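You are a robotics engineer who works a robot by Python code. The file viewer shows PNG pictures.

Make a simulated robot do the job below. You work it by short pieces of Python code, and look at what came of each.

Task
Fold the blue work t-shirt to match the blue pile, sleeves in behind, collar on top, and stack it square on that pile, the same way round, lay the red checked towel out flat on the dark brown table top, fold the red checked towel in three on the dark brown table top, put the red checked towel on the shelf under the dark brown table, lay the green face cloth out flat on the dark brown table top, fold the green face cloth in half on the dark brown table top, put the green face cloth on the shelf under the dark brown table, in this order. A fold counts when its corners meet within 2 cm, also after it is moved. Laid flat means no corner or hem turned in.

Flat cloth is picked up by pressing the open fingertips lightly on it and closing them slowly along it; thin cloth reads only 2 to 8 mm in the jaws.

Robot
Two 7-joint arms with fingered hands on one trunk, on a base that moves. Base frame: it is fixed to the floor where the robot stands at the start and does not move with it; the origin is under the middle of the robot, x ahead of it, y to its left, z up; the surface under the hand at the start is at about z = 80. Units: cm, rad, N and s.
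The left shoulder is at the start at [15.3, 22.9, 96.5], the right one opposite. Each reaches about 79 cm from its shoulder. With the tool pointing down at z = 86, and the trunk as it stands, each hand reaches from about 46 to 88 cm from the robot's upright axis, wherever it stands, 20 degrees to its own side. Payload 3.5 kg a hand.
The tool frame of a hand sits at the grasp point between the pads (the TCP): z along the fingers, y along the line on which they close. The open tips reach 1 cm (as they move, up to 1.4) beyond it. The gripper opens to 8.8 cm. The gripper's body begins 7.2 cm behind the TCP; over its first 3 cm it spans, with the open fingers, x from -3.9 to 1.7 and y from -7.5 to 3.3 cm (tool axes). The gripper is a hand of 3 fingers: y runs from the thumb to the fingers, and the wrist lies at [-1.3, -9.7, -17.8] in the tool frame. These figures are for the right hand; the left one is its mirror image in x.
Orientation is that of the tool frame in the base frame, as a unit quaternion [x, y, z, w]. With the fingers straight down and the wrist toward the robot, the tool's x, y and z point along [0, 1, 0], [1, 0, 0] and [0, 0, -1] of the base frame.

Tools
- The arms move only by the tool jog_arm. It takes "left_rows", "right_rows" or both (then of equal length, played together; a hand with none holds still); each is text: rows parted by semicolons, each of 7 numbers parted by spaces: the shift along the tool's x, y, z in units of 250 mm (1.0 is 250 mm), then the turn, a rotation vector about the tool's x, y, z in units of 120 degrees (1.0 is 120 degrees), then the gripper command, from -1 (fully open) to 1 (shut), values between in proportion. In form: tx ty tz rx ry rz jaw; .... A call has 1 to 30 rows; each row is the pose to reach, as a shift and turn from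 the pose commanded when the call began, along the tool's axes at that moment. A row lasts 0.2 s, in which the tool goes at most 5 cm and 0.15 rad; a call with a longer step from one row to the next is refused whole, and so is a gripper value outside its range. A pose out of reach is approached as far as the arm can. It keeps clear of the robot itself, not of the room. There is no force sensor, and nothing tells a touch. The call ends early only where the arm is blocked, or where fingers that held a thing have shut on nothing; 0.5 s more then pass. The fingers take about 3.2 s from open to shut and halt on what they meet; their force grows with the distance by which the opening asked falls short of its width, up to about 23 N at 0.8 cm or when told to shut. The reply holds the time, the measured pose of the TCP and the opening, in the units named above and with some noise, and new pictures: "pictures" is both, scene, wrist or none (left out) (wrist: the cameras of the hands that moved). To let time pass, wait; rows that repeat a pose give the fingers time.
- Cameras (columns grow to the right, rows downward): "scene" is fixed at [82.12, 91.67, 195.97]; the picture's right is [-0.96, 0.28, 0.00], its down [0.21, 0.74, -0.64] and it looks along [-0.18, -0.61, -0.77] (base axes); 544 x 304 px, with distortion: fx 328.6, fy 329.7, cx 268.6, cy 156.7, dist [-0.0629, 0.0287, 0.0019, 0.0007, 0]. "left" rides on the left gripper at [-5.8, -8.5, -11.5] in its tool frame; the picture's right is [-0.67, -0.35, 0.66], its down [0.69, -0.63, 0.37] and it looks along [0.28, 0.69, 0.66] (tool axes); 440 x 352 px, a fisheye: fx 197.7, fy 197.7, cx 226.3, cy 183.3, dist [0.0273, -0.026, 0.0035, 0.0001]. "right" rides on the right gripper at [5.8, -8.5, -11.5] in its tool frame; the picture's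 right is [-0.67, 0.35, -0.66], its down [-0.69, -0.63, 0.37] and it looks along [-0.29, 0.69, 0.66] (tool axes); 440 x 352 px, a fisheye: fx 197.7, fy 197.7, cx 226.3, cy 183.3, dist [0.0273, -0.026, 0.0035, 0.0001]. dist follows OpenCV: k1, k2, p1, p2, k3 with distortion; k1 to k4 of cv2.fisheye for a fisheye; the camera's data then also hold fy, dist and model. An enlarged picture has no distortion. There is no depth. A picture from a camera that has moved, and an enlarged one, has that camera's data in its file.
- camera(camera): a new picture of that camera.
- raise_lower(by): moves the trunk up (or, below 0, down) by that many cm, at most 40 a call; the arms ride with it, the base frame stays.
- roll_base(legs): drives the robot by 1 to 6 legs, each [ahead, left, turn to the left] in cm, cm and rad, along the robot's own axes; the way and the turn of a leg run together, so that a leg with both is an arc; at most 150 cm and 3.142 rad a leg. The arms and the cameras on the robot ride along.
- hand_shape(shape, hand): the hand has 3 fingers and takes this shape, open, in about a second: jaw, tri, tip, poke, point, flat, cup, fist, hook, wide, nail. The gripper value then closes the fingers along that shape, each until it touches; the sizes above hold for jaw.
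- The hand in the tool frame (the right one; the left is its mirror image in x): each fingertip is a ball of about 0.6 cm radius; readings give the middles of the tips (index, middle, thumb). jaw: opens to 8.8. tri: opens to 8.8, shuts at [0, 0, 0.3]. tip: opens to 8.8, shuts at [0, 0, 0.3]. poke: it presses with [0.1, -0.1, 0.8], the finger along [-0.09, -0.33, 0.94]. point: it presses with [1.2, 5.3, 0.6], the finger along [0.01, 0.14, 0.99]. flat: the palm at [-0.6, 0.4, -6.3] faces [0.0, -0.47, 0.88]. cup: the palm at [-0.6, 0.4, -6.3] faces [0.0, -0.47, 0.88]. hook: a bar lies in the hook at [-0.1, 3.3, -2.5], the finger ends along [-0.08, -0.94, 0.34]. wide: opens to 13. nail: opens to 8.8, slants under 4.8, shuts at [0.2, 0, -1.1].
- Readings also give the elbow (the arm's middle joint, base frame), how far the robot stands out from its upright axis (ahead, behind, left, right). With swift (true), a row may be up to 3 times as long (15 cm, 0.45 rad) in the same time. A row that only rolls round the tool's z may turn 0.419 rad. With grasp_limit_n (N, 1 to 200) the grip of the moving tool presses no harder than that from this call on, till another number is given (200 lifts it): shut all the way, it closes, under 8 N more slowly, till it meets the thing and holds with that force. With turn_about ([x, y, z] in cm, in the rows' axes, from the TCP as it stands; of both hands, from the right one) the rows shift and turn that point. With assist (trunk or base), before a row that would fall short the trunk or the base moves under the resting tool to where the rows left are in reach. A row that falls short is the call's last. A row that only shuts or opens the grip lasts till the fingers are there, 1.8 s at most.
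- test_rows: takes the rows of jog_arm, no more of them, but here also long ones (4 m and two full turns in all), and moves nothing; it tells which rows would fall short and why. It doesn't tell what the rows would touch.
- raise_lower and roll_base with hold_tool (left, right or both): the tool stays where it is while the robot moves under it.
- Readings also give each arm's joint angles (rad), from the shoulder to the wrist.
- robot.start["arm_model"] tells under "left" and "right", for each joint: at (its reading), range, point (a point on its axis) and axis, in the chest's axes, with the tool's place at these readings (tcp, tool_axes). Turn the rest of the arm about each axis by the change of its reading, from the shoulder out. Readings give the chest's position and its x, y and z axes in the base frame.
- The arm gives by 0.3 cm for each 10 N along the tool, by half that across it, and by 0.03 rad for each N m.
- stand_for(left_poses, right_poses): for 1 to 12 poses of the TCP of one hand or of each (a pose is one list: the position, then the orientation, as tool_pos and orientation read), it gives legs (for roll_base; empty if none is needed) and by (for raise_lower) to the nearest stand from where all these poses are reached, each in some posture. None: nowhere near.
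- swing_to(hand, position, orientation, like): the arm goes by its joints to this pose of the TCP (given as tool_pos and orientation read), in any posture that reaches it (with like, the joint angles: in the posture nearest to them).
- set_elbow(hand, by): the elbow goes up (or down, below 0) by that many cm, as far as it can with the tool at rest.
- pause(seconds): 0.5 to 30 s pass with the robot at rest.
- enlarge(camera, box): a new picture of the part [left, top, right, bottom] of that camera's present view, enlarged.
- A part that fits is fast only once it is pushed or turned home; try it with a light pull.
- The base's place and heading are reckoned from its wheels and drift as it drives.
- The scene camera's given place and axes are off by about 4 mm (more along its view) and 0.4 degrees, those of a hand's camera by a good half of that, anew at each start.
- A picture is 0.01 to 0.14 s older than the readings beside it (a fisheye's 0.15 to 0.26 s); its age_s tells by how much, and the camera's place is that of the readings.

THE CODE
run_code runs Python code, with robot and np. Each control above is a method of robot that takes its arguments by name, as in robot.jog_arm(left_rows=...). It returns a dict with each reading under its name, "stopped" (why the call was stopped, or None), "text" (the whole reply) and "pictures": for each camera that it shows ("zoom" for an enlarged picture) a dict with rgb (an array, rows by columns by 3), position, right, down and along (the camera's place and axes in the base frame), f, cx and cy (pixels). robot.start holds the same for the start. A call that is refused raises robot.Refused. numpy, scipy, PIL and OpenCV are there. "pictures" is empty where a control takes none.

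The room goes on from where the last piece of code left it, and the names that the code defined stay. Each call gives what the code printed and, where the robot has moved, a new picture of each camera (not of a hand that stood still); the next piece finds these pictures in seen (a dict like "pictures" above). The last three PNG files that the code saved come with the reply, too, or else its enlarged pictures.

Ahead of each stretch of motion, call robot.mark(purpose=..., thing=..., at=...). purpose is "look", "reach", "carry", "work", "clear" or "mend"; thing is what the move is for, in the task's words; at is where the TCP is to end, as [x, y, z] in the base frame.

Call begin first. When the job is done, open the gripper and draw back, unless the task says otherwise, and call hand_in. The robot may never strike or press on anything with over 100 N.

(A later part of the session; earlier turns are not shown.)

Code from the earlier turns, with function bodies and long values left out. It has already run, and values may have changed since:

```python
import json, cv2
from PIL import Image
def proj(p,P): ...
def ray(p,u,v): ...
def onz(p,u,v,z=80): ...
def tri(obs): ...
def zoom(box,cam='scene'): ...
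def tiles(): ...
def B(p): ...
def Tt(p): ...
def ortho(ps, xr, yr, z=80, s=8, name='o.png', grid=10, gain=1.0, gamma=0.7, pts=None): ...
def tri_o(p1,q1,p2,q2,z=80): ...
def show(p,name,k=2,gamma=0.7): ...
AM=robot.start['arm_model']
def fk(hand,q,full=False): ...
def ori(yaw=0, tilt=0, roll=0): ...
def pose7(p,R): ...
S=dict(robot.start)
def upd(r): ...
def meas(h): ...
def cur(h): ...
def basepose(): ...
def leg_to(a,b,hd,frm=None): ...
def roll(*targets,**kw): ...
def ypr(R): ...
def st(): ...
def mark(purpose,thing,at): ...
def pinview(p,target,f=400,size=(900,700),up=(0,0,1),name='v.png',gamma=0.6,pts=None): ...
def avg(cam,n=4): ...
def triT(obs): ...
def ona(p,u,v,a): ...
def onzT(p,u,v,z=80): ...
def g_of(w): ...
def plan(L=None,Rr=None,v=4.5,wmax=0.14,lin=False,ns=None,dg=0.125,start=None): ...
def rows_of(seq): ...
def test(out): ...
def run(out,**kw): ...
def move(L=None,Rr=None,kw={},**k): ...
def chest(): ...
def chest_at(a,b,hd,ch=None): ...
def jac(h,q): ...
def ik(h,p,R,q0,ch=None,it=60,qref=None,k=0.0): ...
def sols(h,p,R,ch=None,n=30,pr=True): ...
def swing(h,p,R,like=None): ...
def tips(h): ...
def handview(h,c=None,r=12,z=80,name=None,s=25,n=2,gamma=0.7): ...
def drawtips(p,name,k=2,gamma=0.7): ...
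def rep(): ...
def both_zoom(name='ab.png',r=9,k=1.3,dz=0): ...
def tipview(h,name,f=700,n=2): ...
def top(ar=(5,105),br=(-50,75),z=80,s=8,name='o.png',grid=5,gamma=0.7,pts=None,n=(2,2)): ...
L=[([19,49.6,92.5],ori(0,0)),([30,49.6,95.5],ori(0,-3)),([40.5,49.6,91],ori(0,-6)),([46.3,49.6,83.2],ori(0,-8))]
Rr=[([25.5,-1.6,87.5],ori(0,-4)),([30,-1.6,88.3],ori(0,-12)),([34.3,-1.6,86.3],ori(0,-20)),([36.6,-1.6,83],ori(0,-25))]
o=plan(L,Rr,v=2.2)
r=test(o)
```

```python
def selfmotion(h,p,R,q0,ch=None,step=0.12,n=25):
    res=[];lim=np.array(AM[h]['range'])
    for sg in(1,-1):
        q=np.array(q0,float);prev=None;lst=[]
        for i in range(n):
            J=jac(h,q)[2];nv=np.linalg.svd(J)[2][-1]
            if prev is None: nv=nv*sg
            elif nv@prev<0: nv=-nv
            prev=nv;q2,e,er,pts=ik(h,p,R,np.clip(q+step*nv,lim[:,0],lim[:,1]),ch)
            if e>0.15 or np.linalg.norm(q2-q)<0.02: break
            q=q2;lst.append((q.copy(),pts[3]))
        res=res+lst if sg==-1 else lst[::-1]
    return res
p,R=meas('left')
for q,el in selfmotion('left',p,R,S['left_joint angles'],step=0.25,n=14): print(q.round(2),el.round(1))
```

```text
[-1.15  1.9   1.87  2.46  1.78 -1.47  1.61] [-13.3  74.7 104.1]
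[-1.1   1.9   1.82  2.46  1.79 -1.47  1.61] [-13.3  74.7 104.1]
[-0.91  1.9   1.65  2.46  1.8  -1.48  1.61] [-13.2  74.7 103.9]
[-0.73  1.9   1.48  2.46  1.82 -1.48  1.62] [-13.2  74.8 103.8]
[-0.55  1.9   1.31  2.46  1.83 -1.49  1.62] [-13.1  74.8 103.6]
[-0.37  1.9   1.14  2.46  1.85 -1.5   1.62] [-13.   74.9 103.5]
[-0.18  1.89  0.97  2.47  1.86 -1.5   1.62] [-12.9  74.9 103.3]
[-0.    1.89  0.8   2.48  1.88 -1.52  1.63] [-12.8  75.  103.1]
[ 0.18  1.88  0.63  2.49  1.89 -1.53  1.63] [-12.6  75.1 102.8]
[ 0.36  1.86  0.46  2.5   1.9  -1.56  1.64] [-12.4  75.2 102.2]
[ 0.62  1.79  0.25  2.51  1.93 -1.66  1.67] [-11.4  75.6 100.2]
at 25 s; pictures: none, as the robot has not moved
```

```python
mark('work','blue work t-shirt, fold near side in',[30,49.6,95.5])
o=plan(L[:2],Rr[:2],v=2.2)
r=test(o)
if 'short' not in r['text']: run(o)
st()
p,R=meas('left')
for q,el in selfmotion('left',p,R,S['left_joint angles'],step=0.25,n=14): print(q.round(2),el.round(1))
test(plan(L[2:],Rr[2:],v=2.2));
```

```text
10 rows: every row is in reach
left fingertips at the last pose, as now bent (base frame): [[43.8, 37.9, 95.3], [44.3, 39.4, 95.3], [43.1, 38.9, 95.7]]
right fingertips at the last pose, as now bent (base frame): [[28.3, -9.9, 88.3], [28.5, -11.6, 87.9], [28.5, -10.7, 88.4]]
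10 rows; err {'left': array([-0.03,  0.06,  0.17]), 'right': array([ 0.04,  0.01, -0.05])} w {'left': 0.44, 'right': 0.17}
left p [29.97 49.66 95.67] ytr [ 0.1 -3.   0.2] w 0.44 q [-0.15  2.48  0.76  1.59  2.29 -1.19  0.98] elb [ -5.  64. 114.] tips [[-0.64, 0.7, 0.29], [1.0, 0.82, 0.31], [0.16, -0.2, -0.02]]
right p [30.04 -1.59 88.25] ytr [  0.2 -11.8   0. ] w 0.17 q [ 2.02  1.39 -1.26  1.76  2.04 -1.7   1.37] elb [  3. -22. 103.] tips [[0.52, -0.05, 0.06], [-1.12, 0.75, 0.29], [-0.26, 0.54, -0.2]]
t 27.7 base [-31.8  22.5   0.3] chest [-22.2  22.8  95.1] bow 0.427 travel [-5.3, 40.1]
[-1.15  2.43  2.11  1.57  1.97 -1.81  1.28] [  0.4  67.3 102.9]
[-1.09  2.41  2.03  1.57  1.98 -1.77  1.27] [1.000e-01 6.740e+01 1.037e+02]
[-0.96  2.39  1.84  1.56  2.01 -1.68  1.23] [ -0.6  67.4 105.2]
[-0.82  2.38  1.66  1.56  2.05 -1.6   1.2 ] [ -1.3  67.2 106.7]
[-0.68  2.38  1.48  1.56  2.08 -1.52  1.17] [ -1.9  66.9 108.1]
[-0.54  2.39  1.29  1.56  2.13 -1.44  1.13] [ -2.5  66.4 109.5]
[-0.41  2.41  1.11  1.57  2.17 -1.36  1.09] [ -3.2  65.7 110.9]
[-0.28  2.45  0.93  1.57  2.23 -1.27  1.04] [ -3.8  64.9 112.4]
[-0.07  2.56  0.6   1.58  2.37 -1.09  0.9 ] [ -5.1  62.3 115.5]
[-0.07  2.57  0.59  1.58  2.38 -1.08  0.89] [ -5.1  62.2 115.7]
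10 rows: left hand would fall short: row 4, 5, 6, 7, 8, 9, 10 (row 4: joint 2 at its end (1 is at the shoulder); short by 2.2 cm and 0.017 rad; another posture of the arm reaches the last pose; with assist the robot looks for a place from which the rows are in reach)
left fingertips at the last pose, as now bent (base frame): [[59.4, 33.1, 83.0], [59.8, 34.6, 83.0], [58.7, 34.0, 83.4]]
right fingertips at the last pose, as now bent (base frame): [[34.6, -11.9, 83.0], [34.7, -13.5, 82.4], [35.0, -12.7, 83.0]]
at 28 s; pictures: scene, right, left
```

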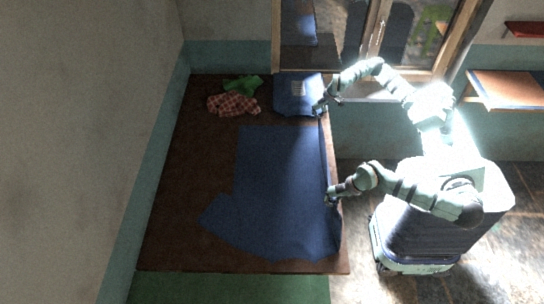

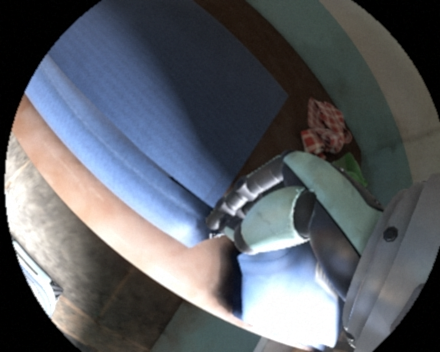

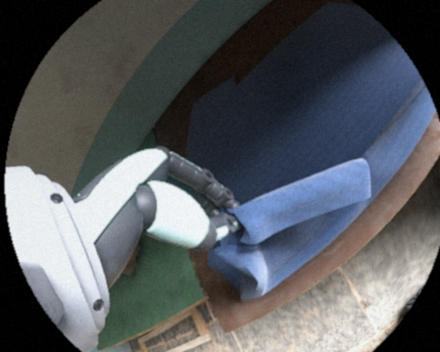

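```python
mark('work','blue work t-shirt, fold near side in',[46.3,49.6,83.2])
roll((-18,22.5,0.3),hold_tool='both');st()
L2=[([40.5,49.6,91],ori(0,-12)),([46.3,49.6,83.2],ori(0,-20))]
o=plan(L2,Rr[2:],v=2.2);r=test(o)
```

```text
roll [[13.77, -0.07, -0.0003]] stopped None base [-18.4  22.6   0.3]
left p [29.76 49.63 95.71] ytr [ 0.2 -2.8  0.1] w 0.44 q [ 0.34  2.11  0.63  2.14  2.26 -1.55  1.4 ] elb [  1.  72. 110.] tips [[-0.64, 0.7, 0.29], [1.0, 0.82, 0.31], [0.16, -0.2, -0.02]]
right p [29.85 -1.58 88.29] ytr [  0.1 -12.2  -0. ] w 0.17 q [ 2.07  1.7  -1.22  2.3   2.16 -1.73  1.64] elb [  8. -27. 105.] tips [[0.52, -0.05, 0.06], [-1.12, 0.75, 0.29], [-0.26, 0.54, -0.2]]
t 31.2 base [-18.4  22.6   0.3] chest [-8.8 22.7 95.1] bow 0.425 travel [-5.3, 40.1]
10 rows: left hand would fall short: row 10 (row 10: joint 2 at its end (1 is at the shoulder); short by 0.6 cm and 0.017 rad; another posture of the arm reaches the last pose; with assist the robot looks for a place from which the rows are in reach)
left fingertips at the last pose, as now bent (base frame): [[59.2, 33.2, 82.9], [59.6, 34.7, 82.9], [58.6, 34.1, 83.5]]
right fingertips at the last pose, as now bent (base frame): [[34.5, -11.8, 83.0], [34.5, -13.5, 82.4], [34.8, -12.6, 82.9]]
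at 31 s; pictures: scene
```

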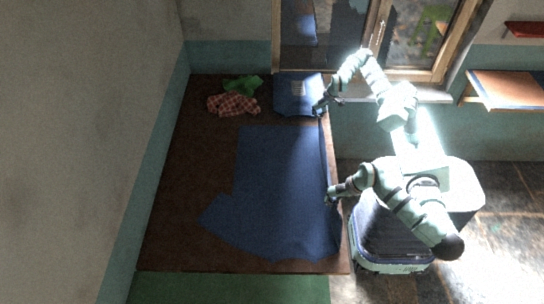

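```python
L2=[([40.5,49.6,91],ori(0,-8)),([46.3,49.6,83.2],ori(0,-11))]
o=plan(L2,Rr[2:],v=2.2);r=test(o)
if 'short' not in r['text']: run(o)
st();top(ar=(15,85),br=(-15,75),s=11,n=(1,2));tipview('left','l.png',f=450);tipview('right','r.png',f=450);
```

```text
10 rows: every row is in reach
left fingertips at the last pose, as now bent (base frame): [[59.2, 33.2, 83.0], [59.7, 34.7, 83.0], [58.5, 34.1, 83.5]]
right fingertips at the last pose, as now bent (base frame): [[34.5, -11.8, 83.0], [34.5, -13.5, 82.4], [34.8, -12.6, 82.9]]
10 rows; err {'left': array([-0.23,  0.08,  0.28]), 'right': array([-0.16,  0.  , -0.07])} w {'left': 0.44, 'right': 0.17}
left p [46.07 49.68 83.48] ytr [  0.  -10.5   0.2] w 0.44 q [-0.61  2.54  0.97  1.5   2.15 -1.08  0.96] elb [ 14.  63. 109.] tips [[-0.64, 0.7, 0.29], [1.0, 0.82, 0.31], [0.16, -0.2, -0.02]]
right p [36.44 -1.6  82.93] ytr [  0.4 -24.7  -0.2] w 0.17 q [ 1.95  1.46 -1.31  1.93  2.18 -1.75  1.47] elb [ 15. -24. 102.] tips [[0.52, -0.05, 0.06], [-1.12, 0.75, 0.29], [-0.26, 0.54, -0.2]]
t 34.2 base [-18.4  22.6   0.3] chest [-8.8 22.6 95.2] bow 0.424 travel [-5.3, 40.1]
at 34 s; pictures: scene, right, left, o.png, l.png, r.png
```

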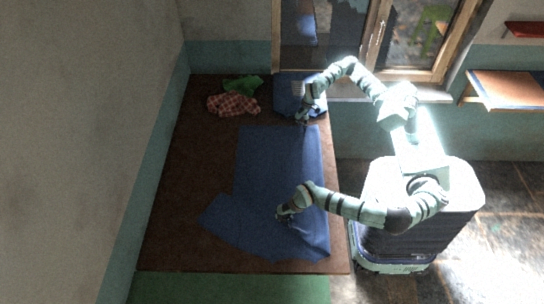

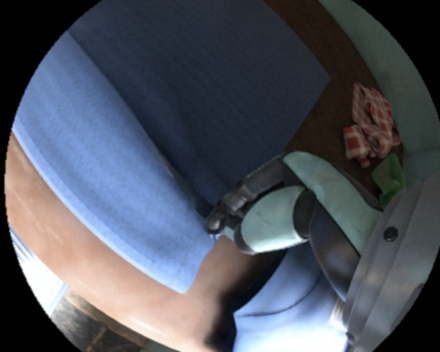

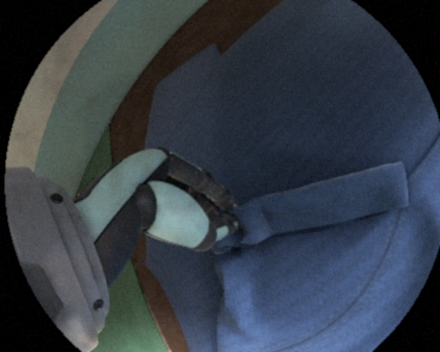

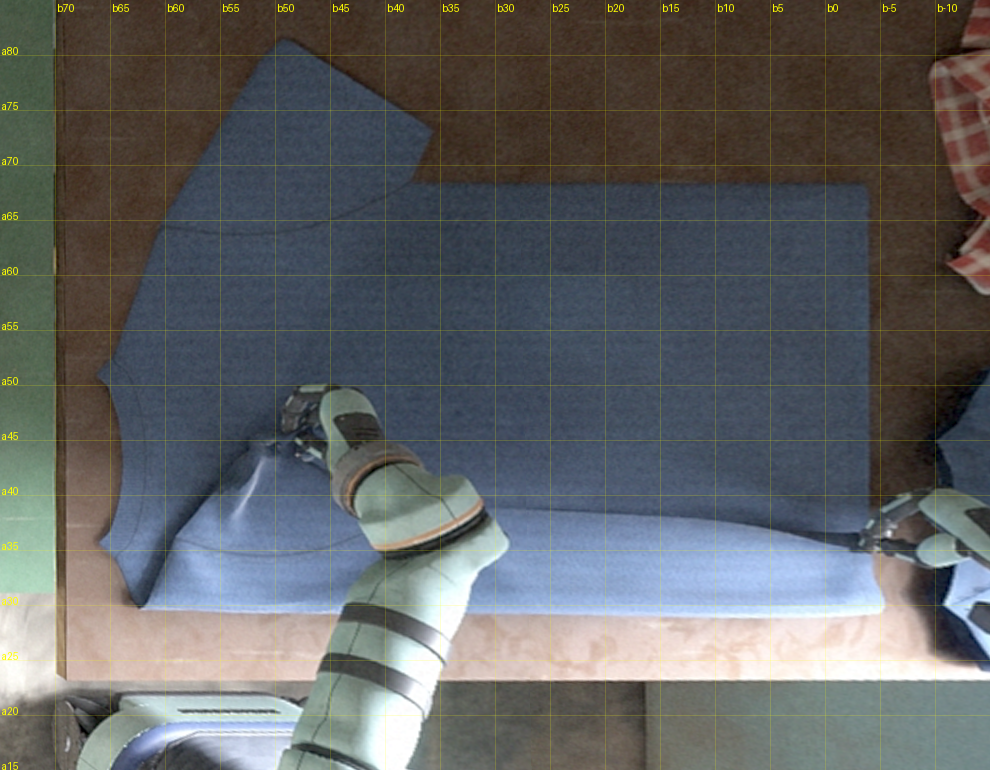

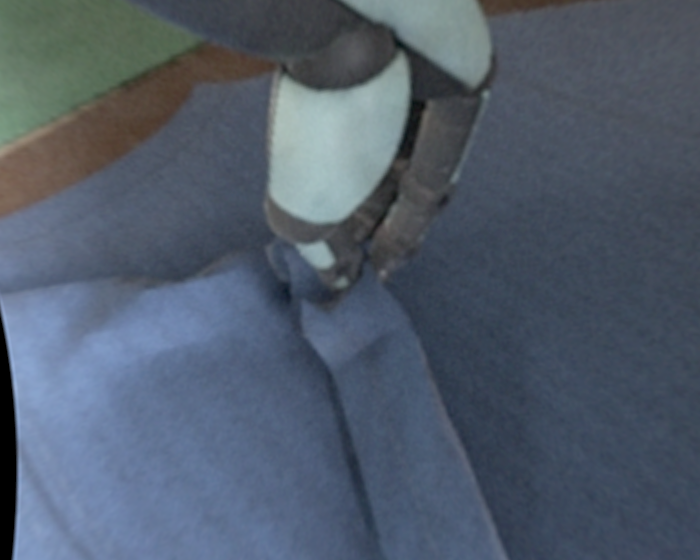

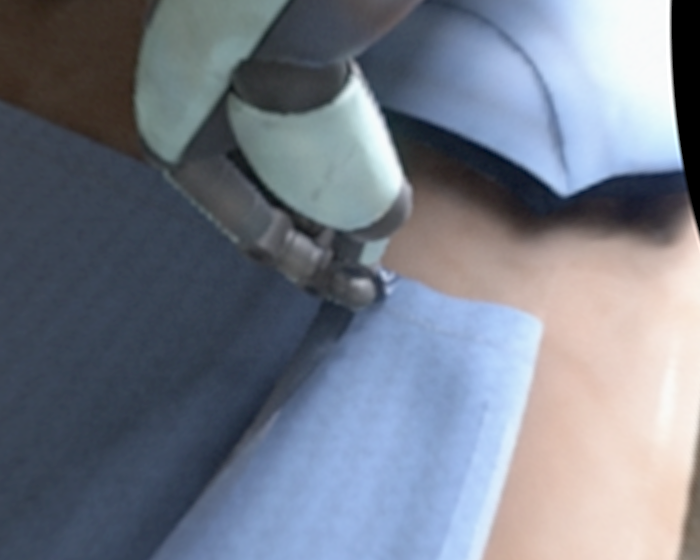

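```python
mark('work','blue work t-shirt, fold near side in',[38.2,-1.6,82.5])
move(L=[([46.3,49.6,82.9],)],Rr=[([38.2,-1.6,82.5],)],v=1)
mark('clear','blue work t-shirt',[46,49.6,90])
o=plan(L=[(None,None,3.2),([46.0,49.6,85],ori(0,-8),4),([46,49.6,90],ori(0,0),4.5)],Rr=[(None,None,3.2),([40,-1.6,84],ori(0,-22),4),([44,-1.6,90],ori(0,-8),4.5)],ns=[6,2,3])
r=test(o)
if 'short' not in r['text']: run(o)
st();top(ar=(15,85),br=(-15,75),s=11,n=(1,2));
```

```text
2 rows; err {'left': array([-0.13,  0.06,  0.25]), 'right': array([-0.21, -0.  , -0.05])} w {'left': 0.44, 'right': 0.17}
11 rows: every row is in reach
left fingertips at the last pose, as now bent (base frame): [[59.0, 33.2, 89.9], [59.4, 34.7, 89.9], [58.2, 34.2, 90.2]]
right fingertips at the last pose, as now bent (base frame): [[41.6, -13.9, 89.9], [41.8, -15.7, 89.6], [41.9, -14.8, 90.1]]
11 rows; err {'left': array([-0.22,  0.13,  0.25]), 'right': array([-0.11,  0.05, -0.08])} w {'left': 4.35, 'right': 4.42}
left p [45.78 49.73 90.25] ytr [0.2 0.1 0.1] w 4.35 q [-0.42  2.43  0.95  1.63  2.   -1.08  1.08] elb [ 11.  65. 111.] tips [[-0.55, 2.72, 0.4], [1.0, 2.84, 0.32], [-0.01, -2.95, 0.26]]
right p [43.89 -1.55 89.92] ytr [ 0.4 -8.2 -0.3] w 4.42 q [ 2.01  1.4  -1.21  1.78  2.   -1.7   1.38] elb [ 16. -23. 104.] tips [[0.47, 2.94, 0.26], [-0.87, 2.81, 0.36], [-0.03, -2.81, 0.27]]
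t 39.0 base [-18.4  22.6   0.3] chest [-8.8 22.7 95.2] bow 0.425 travel [-5.3, 40.1]
at 39 s; pictures: scene, right, left, o.png
```

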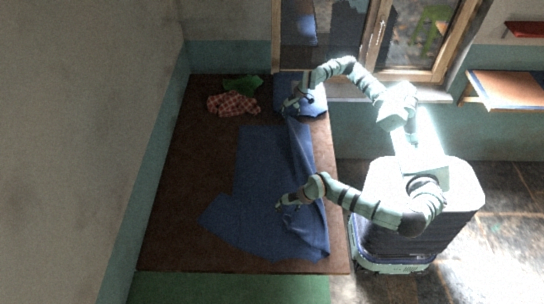

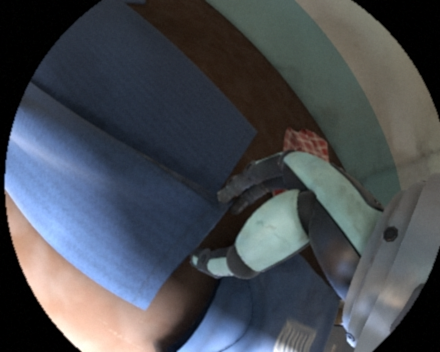

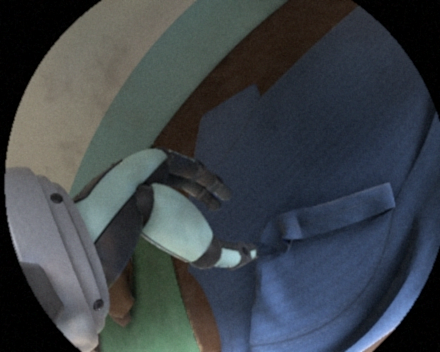

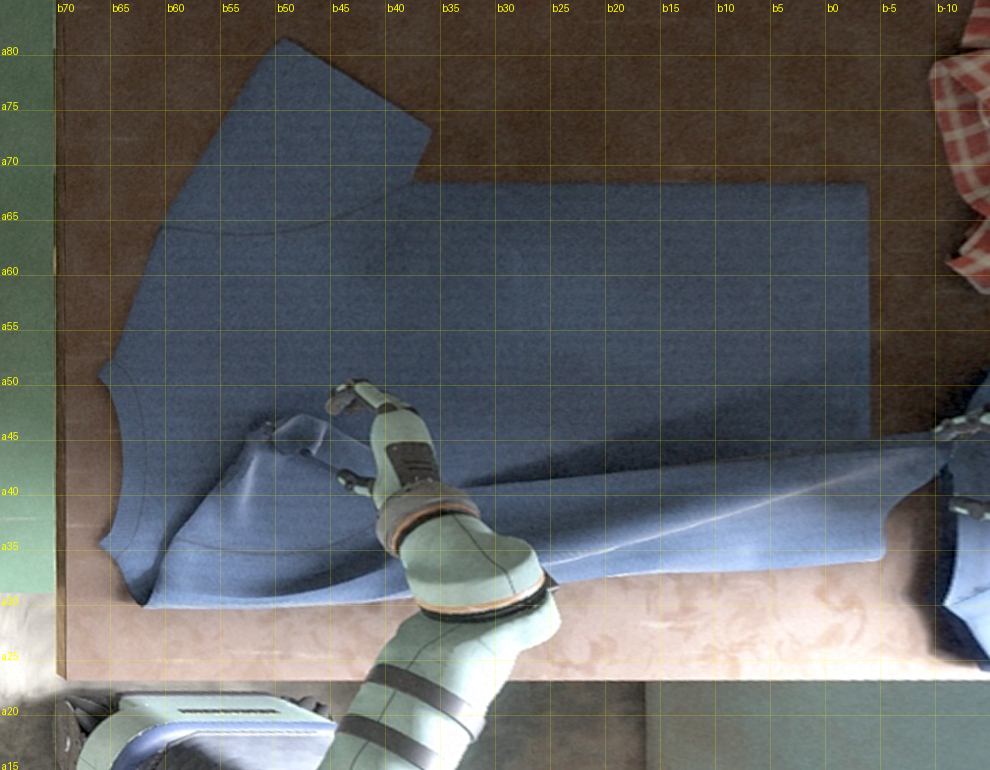

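```python
def szoom(c,name,w=45,h=25,k=2,gamma=0.6):
    u,v=proj(robot.start['pictures']['scene'],B(c))
    p=zoom([max(0,u-w),max(0,v-h),min(544,u+w),min(304,v+h)]);drawtips(p,name,k,gamma);return p
szoom(meas('right')[0],'a.png',w=35,h=20);tipview('right','r.png',f=800,n=4);tipview('left','l.png',f=500,n=3);
```

```text
at 40 s; pictures: a.png, r.png, l.png
```

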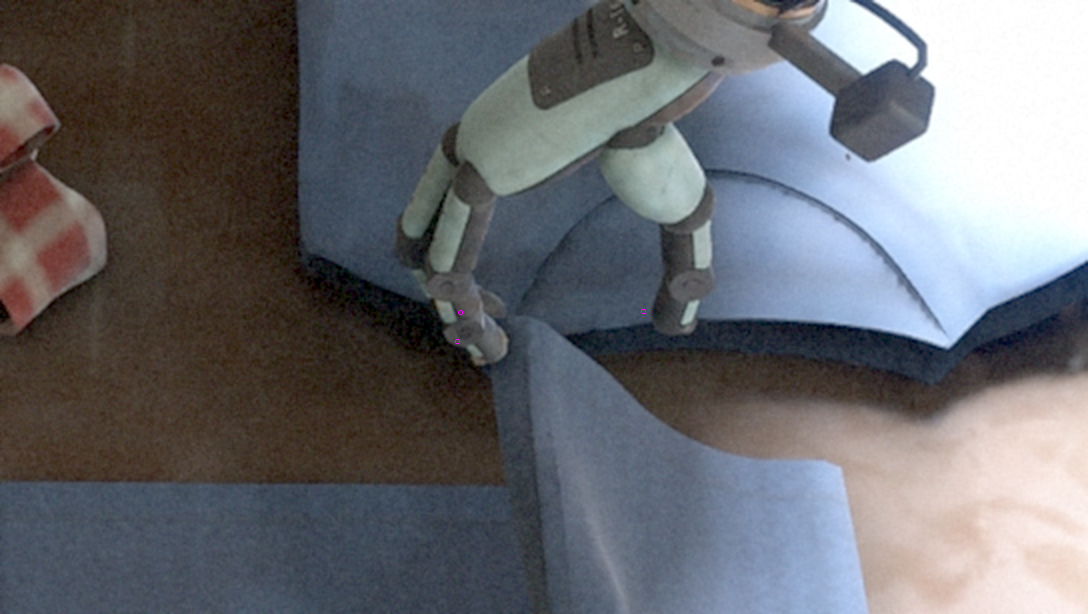

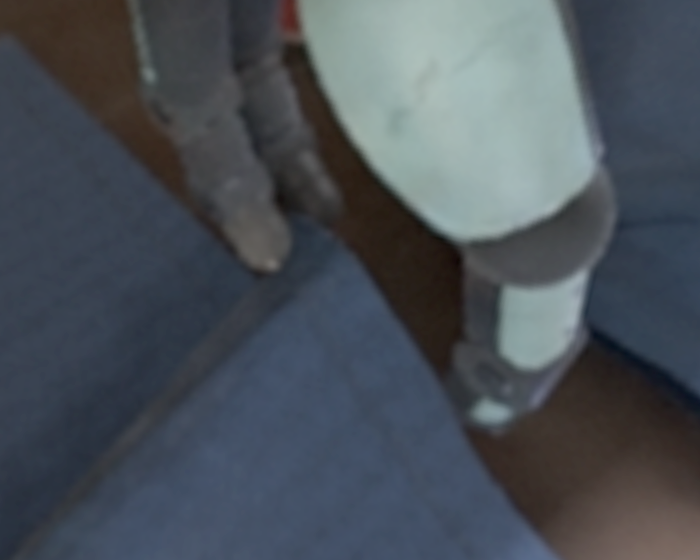

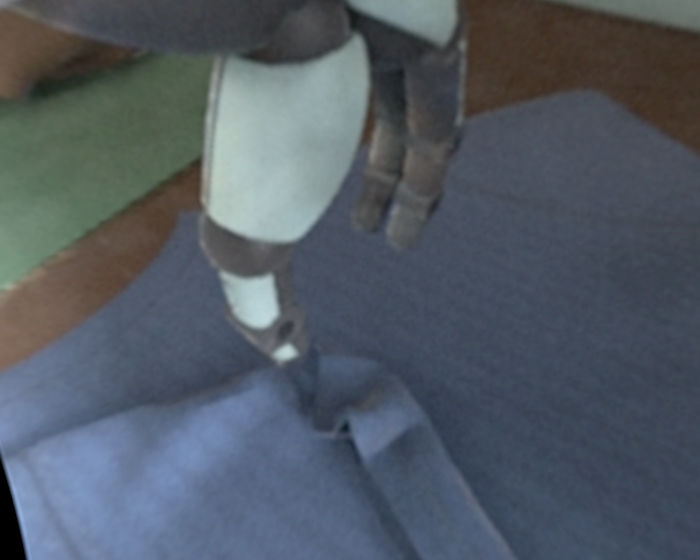

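```python
mark('mend','blue work t-shirt, near hem corner',[35.5,-1.6,82.3])
o=plan(Rr=[([36,-1.6,91],ori(0,-4)),([28.0,-1.6,89.6],ori(0,0))],v=2)
r=test(o)
if 'short' not in r['text']: run(o)
top(ar=(15,85),br=(-15,75),s=11,n=(1,2));szoom(meas('right')[0],'a.png',w=35,h=20);tipview('right','r.png',f=600,n=3);
```

```text
9 rows: every row is in reach
right fingertips at the last pose, as now bent (base frame): [[29.0, -10.1, 89.3], [28.6, -11.4, 89.3], [23.4, -8.9, 89.4]]
9 rows; err {'right': array([-0.12,  0.01, -0.03])} w {'right': 4.45}
at 43 s; pictures: scene, right, o.png, a.png, r.png
```

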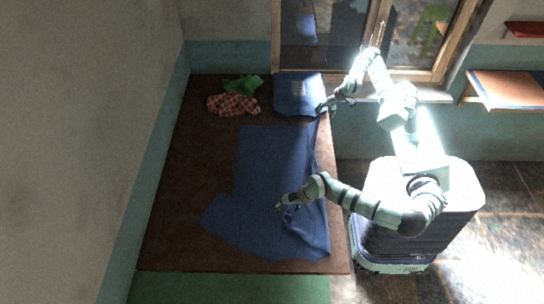

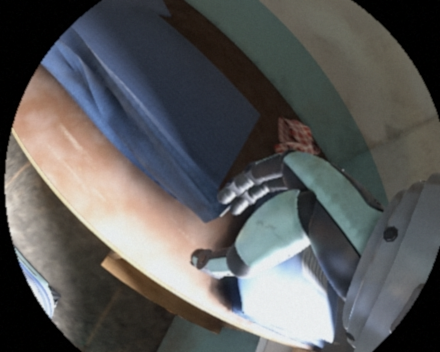

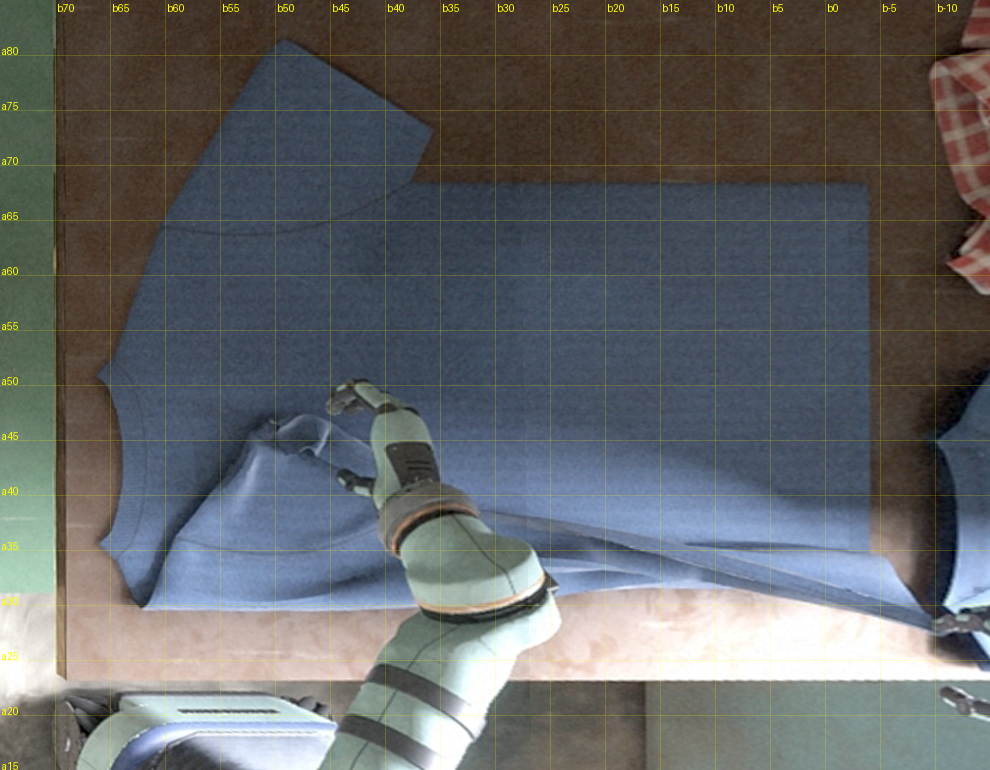

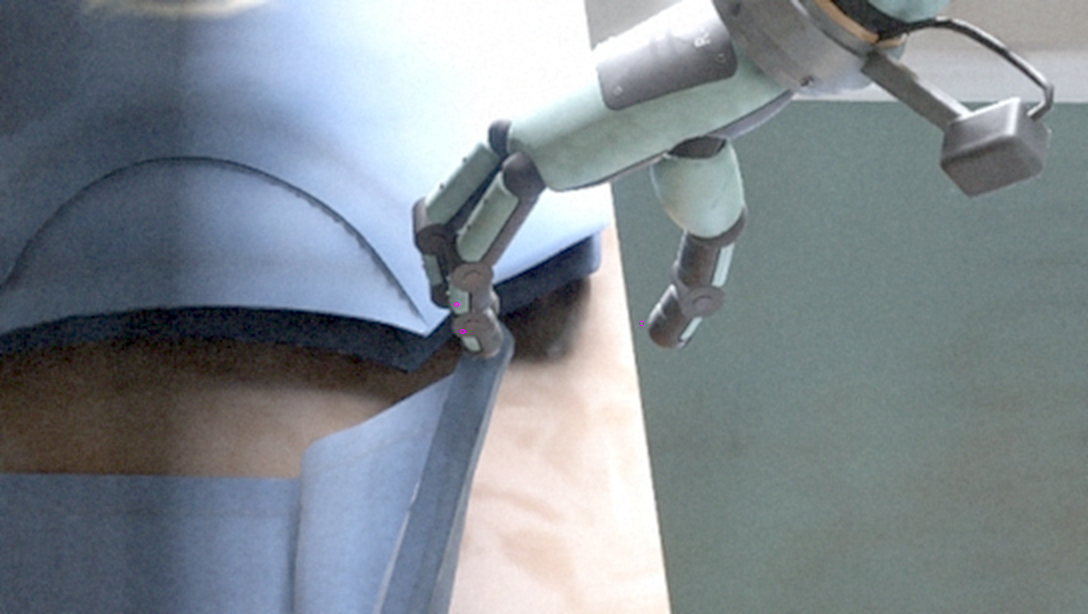

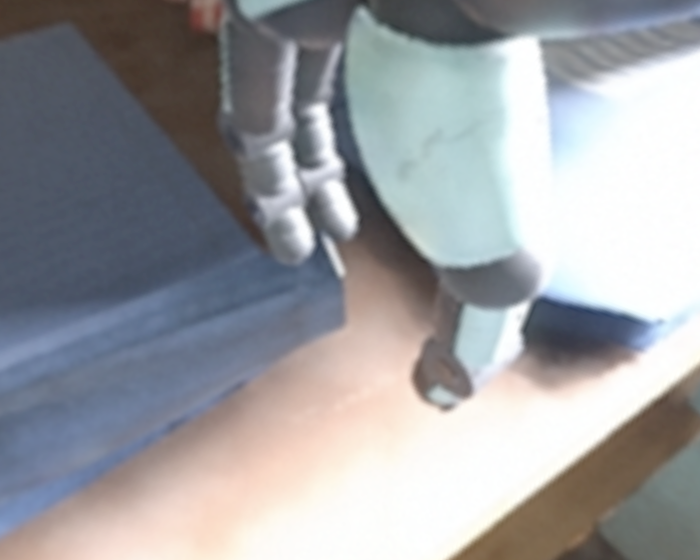

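```python
def tcp_for(tip,R,w,which=+1): return np.array(tip,float)-R@np.array([0,which*(w/2+0.62),0.25])
W=[]
for tip,t,w in [([28.3,-1.6,91.3],0,4.5),([33.5,-1.6,90.6],-3,6),([38,-1.6,87],-6,7.6),([40.0,-1.6,82.3],-9,8.8)]:
    R=ori(0,t);W.append((tcp_for(tip,R,w),R,w))
mark('mend','blue work t-shirt, near hem corner',W[-1][0])
o=plan(Rr=W,v=1.6)
r=test(o)
if 'short' not in r['text']: run(o)
top(ar=(15,85),br=(-15,75),s=11,n=(1,2));szoom(meas('right')[0],'a.png',w=35,h=20);tipview('right','r.png',f=600,n=3);
```

```text
11 rows: every row is in reach
right fingertips at the last pose, as now bent (base frame): [[35.7, -12.1, 82.6], [35.3, -13.5, 82.6], [30.2, -11.0, 83.6]]
11 rows; err {'right': array([-0.14, -0.  , -0.03])} w {'right': 8.7}
at 46 s; pictures: scene, right, o.png, a.png, r.png
```

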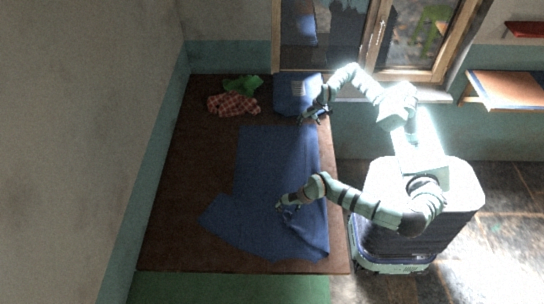

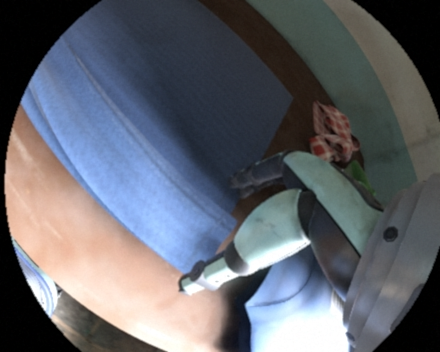

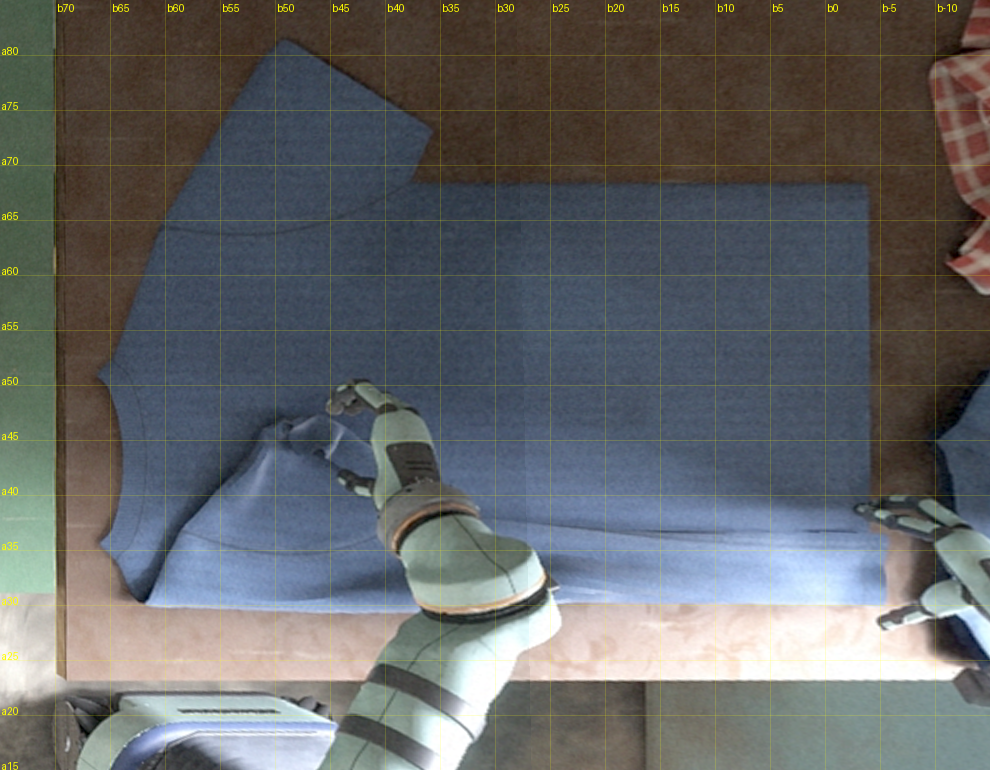

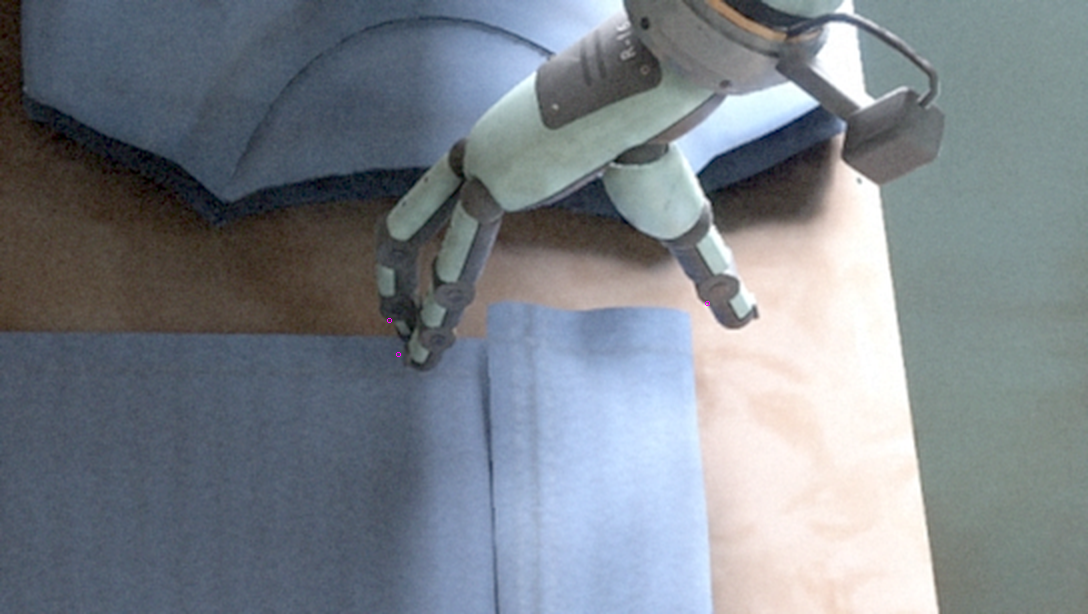

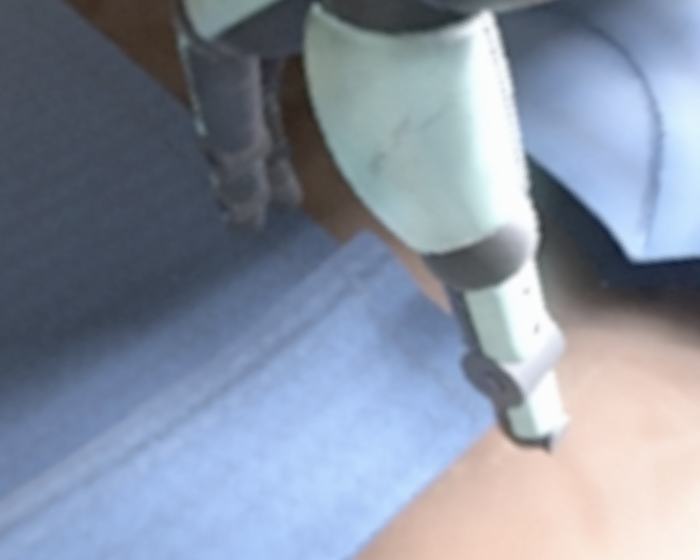

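```python
def enh(p,name,k=2,lo=1,hi=99.5):
    im=p['rgb'].astype(np.float32);g=im.mean(2);bl=cv2.GaussianBlur(g,(0,0),25)+8
    o=np.clip(im/bl[...,None]*120,0,255);o=np.clip((o-120)*1.8+120,0,255).astype(np.uint8)
    Image.fromarray(o).resize((int(o.shape[1]*k),int(o.shape[0]*k)),Image.LANCZOS).save(name)
def zavg(box,n=4):
    ps=[zoom(box) for i in range(n)];p=dict(ps[0]);p['rgb']=np.mean([q['rgb'] for q in ps],0).astype(np.uint8);return p
enh(zavg([255,118,365,190]),'a.png');enh(zavg([255,190,365,265]),'b.png')
p=avg('right',6);v=pinview(p,[35,10,81],f=600,size=(900,600),name=None);enh(v,'r.png',1)
```

```text
at 46 s; pictures: a.png, b.png, r.png
```

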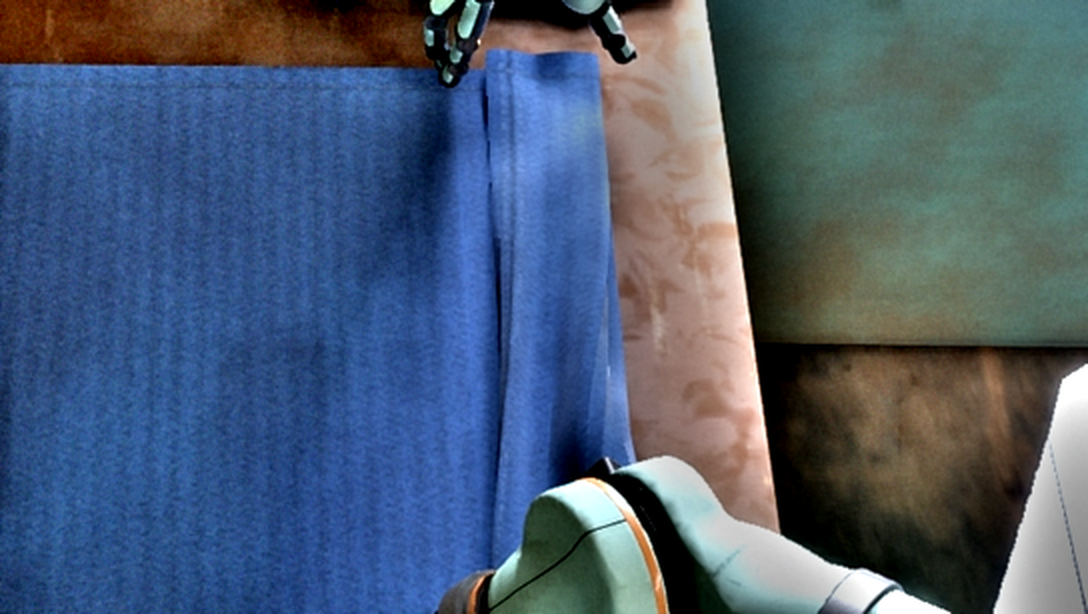

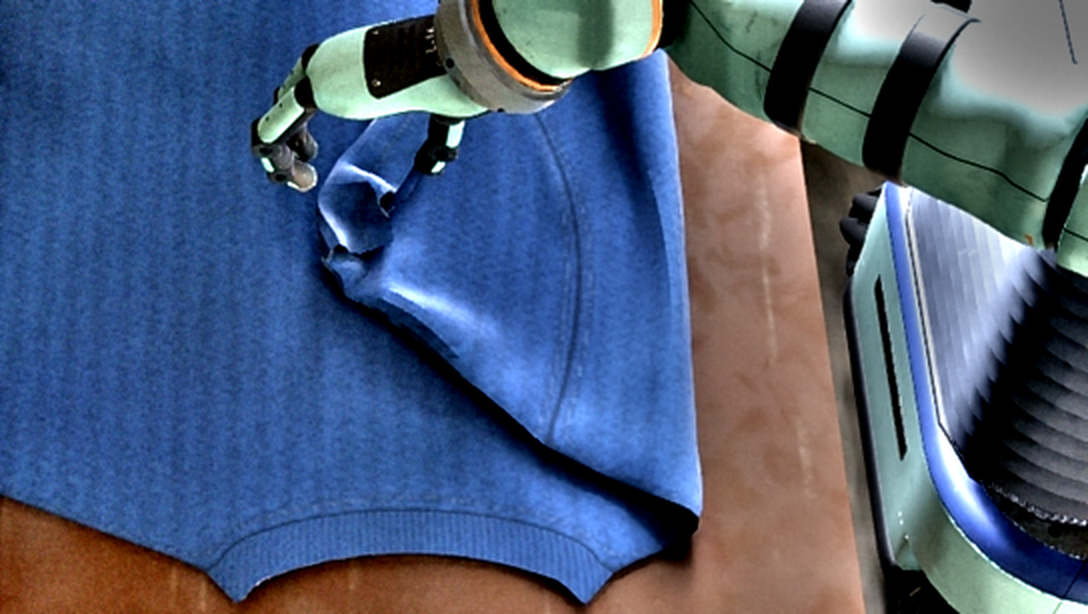

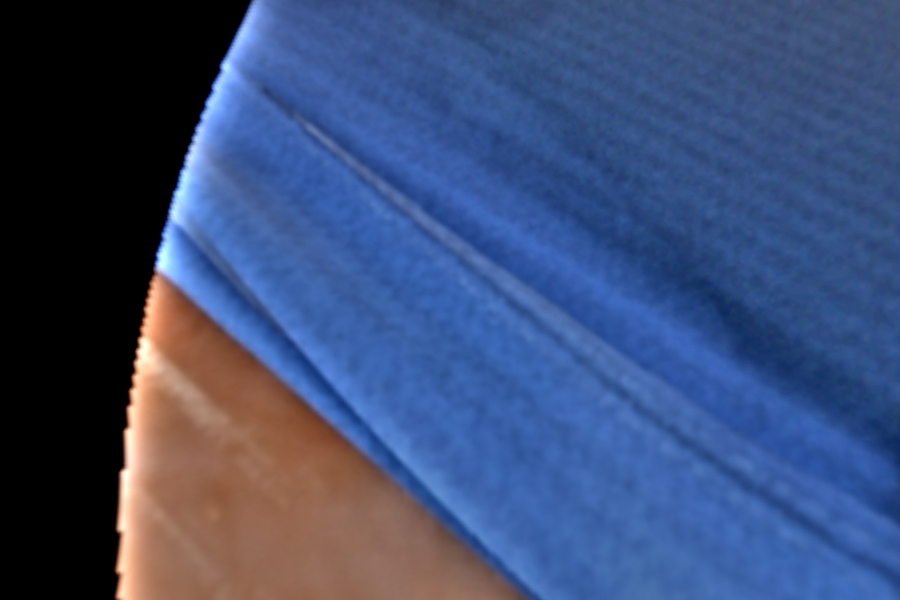

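```python
pz=szoom(meas('right')[0]+[0,0,-1],'a.png',w=25,h=14,k=1.6)
v=tipview('right','r.png',f=700,n=5)
ortho(avg('right',4),(26,46),(-10,10),z=81.3,s=30,grid=1,name='o.png',pts=tips('right'));
print(tips('right').round(2))
```

```text
[[39.59 -1.1  82.15]
 [39.84 -2.63 82.1 ]
 [30.   -1.69 84.  ]]
at 46 s; pictures: a.png, r.png, o.png
```

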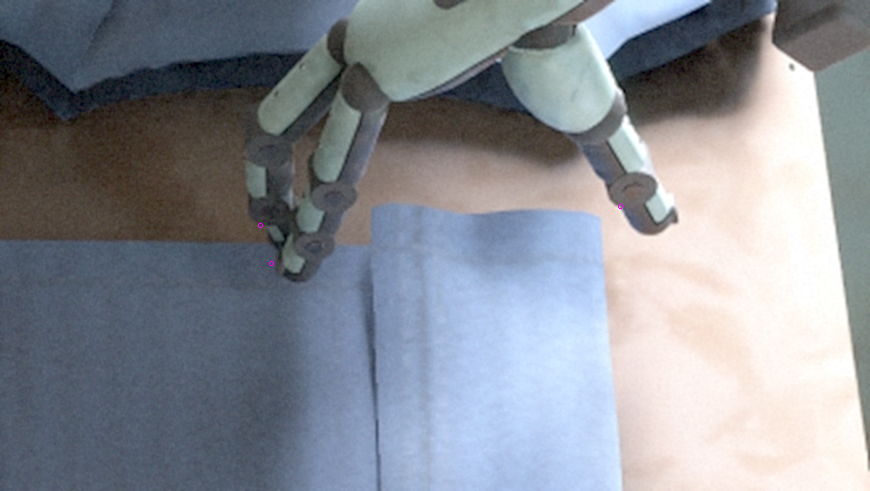

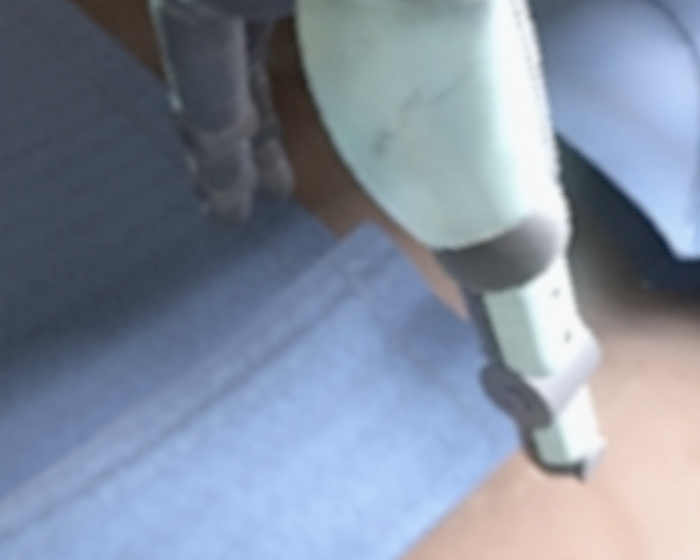

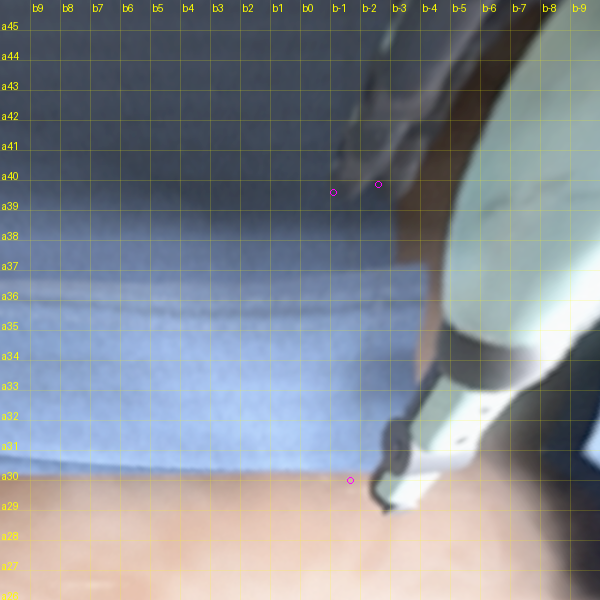

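```python
R=ori(0,-20)
W=[(tcp_for([39.4,-1.0,81.6],R,4.2),R,4.2),(tcp_for([39.0,-1.0,81.05],R,3.2),R,3.2),(tcp_for([37.1,-1.0,81.05],R,0),R,0),(None,None,0)]
mark('mend','blue work t-shirt, near hem corner',W[2][0])
o=plan(Rr=W,ns=[9,2,8,2],lin=True)
run(o,grasp_limit_n=8);rep()
tipview('right','r0.png',f=700,n=3)
p=cur('right')[0]
move(Rr=[(p+[-1.0,0,3.5],ori(0,-14))],v=1.2);rep()
szoom(meas('right')[0]+[0,0,-1],'a.png',w=25,h=14,k=1.6);tipview('right','r.png',f=700,n=3);
```

```text
21 rows; err {'right': array([-0.09,  0.02, -0.03])} w {'right': 0.95}
   left z 90.24 cmd 90.00 ytr [ 0.17 -0.02  0.16] tipz [89.84 89.92 89.98] [[-0.55, 2.72, 0.4], [1.0, 2.84, 0.32], [-0.01, -2.95, 0.26]] w 4.35
   right z 81.47 cmd 81.50 ytr [  0.37 -20.16  -0.09] tipz [81.25 80.95 81.54] [[0.36, 0.57, 0.02], [-0.93, 0.94, 0.21], [0.13, -0.21, 0.0]] w 0.95
STOPPED stopped in row 4 (right hand): the held thing left the tool; the commanded pose is now the measured one {'right': array([-0.15, -0.01, -0.09])}
t: 54.0
left_tool_pos: [58.39, 34.0, 90.25]
left_orientation: [0.804, 0.595, 0.001, 0.0]
left_gripper_width: 4.35
left_shape: jaw
left_fingertips: [[-0.55, 2.72, 0.4], [1.0, 2.84, 0.32], [-0.01, -2.95, 0.26]]
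left_joint angles: [-0.421, 2.433, 0.948, 1.632, 2.005, -1.079, 1.082]
left_elbow: [29.5, 59.2, 110.9]
right_tool_pos: [33.58, -11.43, 84.91]
right_orientation: [0.797, 0.591, -0.073, -0.097]
   left z 90.25 cmd 90.00 ytr [0.17 0.07 0.09] tipz [89.85 89.93 89.99] [[-0.55, 2.72, 0.4], [1.0, 2.84, 0.32], [-0.01, -2.95, 0.26]] w 4.35
   right z 84.91 cmd 85.00 ytr [  0.26 -13.95  -0.1 ] tipz [84.48 84.51 84.83] [[0.47, 0.46, 0.33], [-0.87, 0.56, 0.27], [0.02, -0.39, 0.18]] w 0.0
at 54 s; pictures: scene, right, r0.png, a.png, r.png
```

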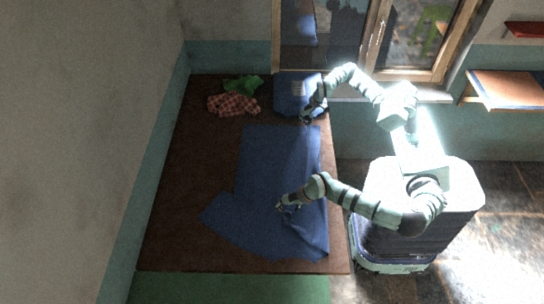

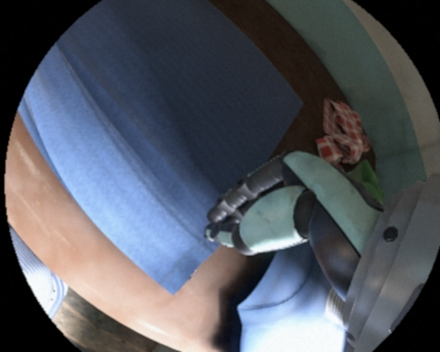

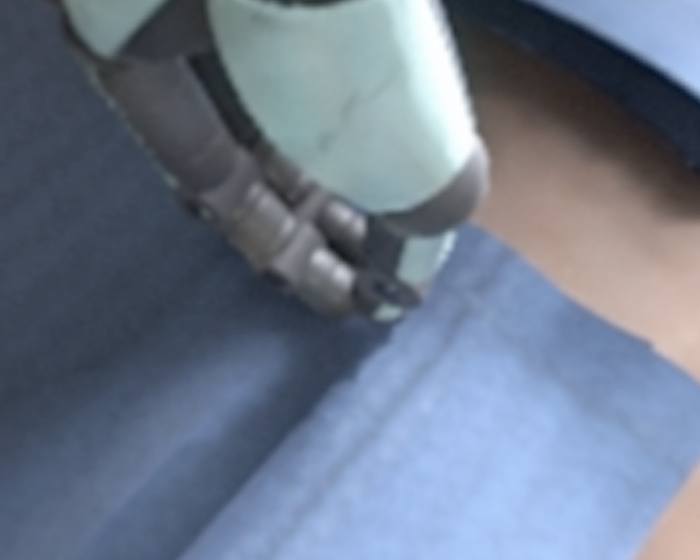

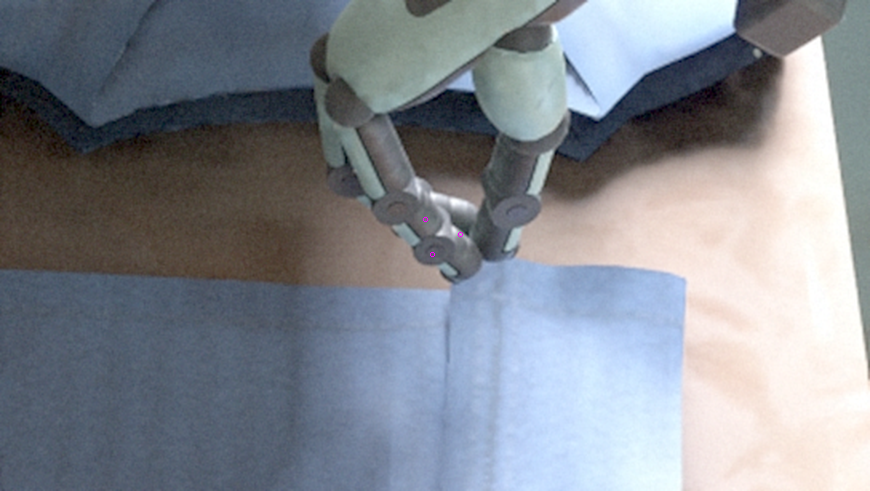

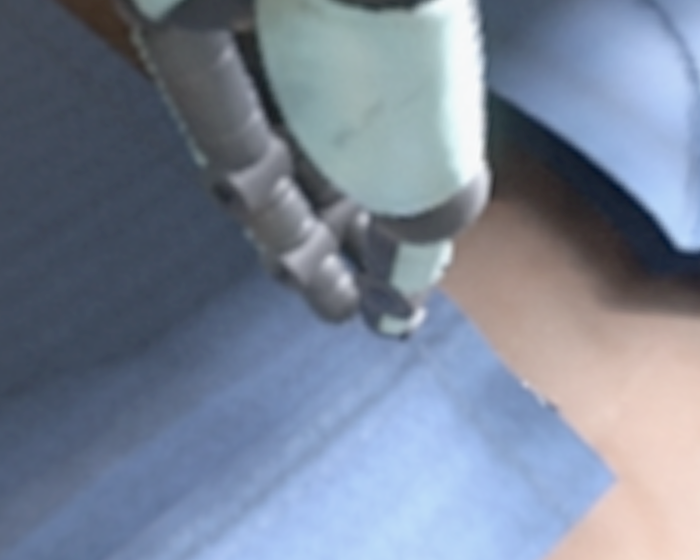

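```python
top(ar=(15,85),br=(-15,75),s=11,n=(1,2));enh(zavg([255,118,365,190]),'a.png')
ortho(avg('right',4),(24,46),(-10,12),z=80.8,s=30,grid=1,name='o2.png',pts=tips('right'));
```

```text
at 54 s; pictures: o.png, a.png, o2.png
```

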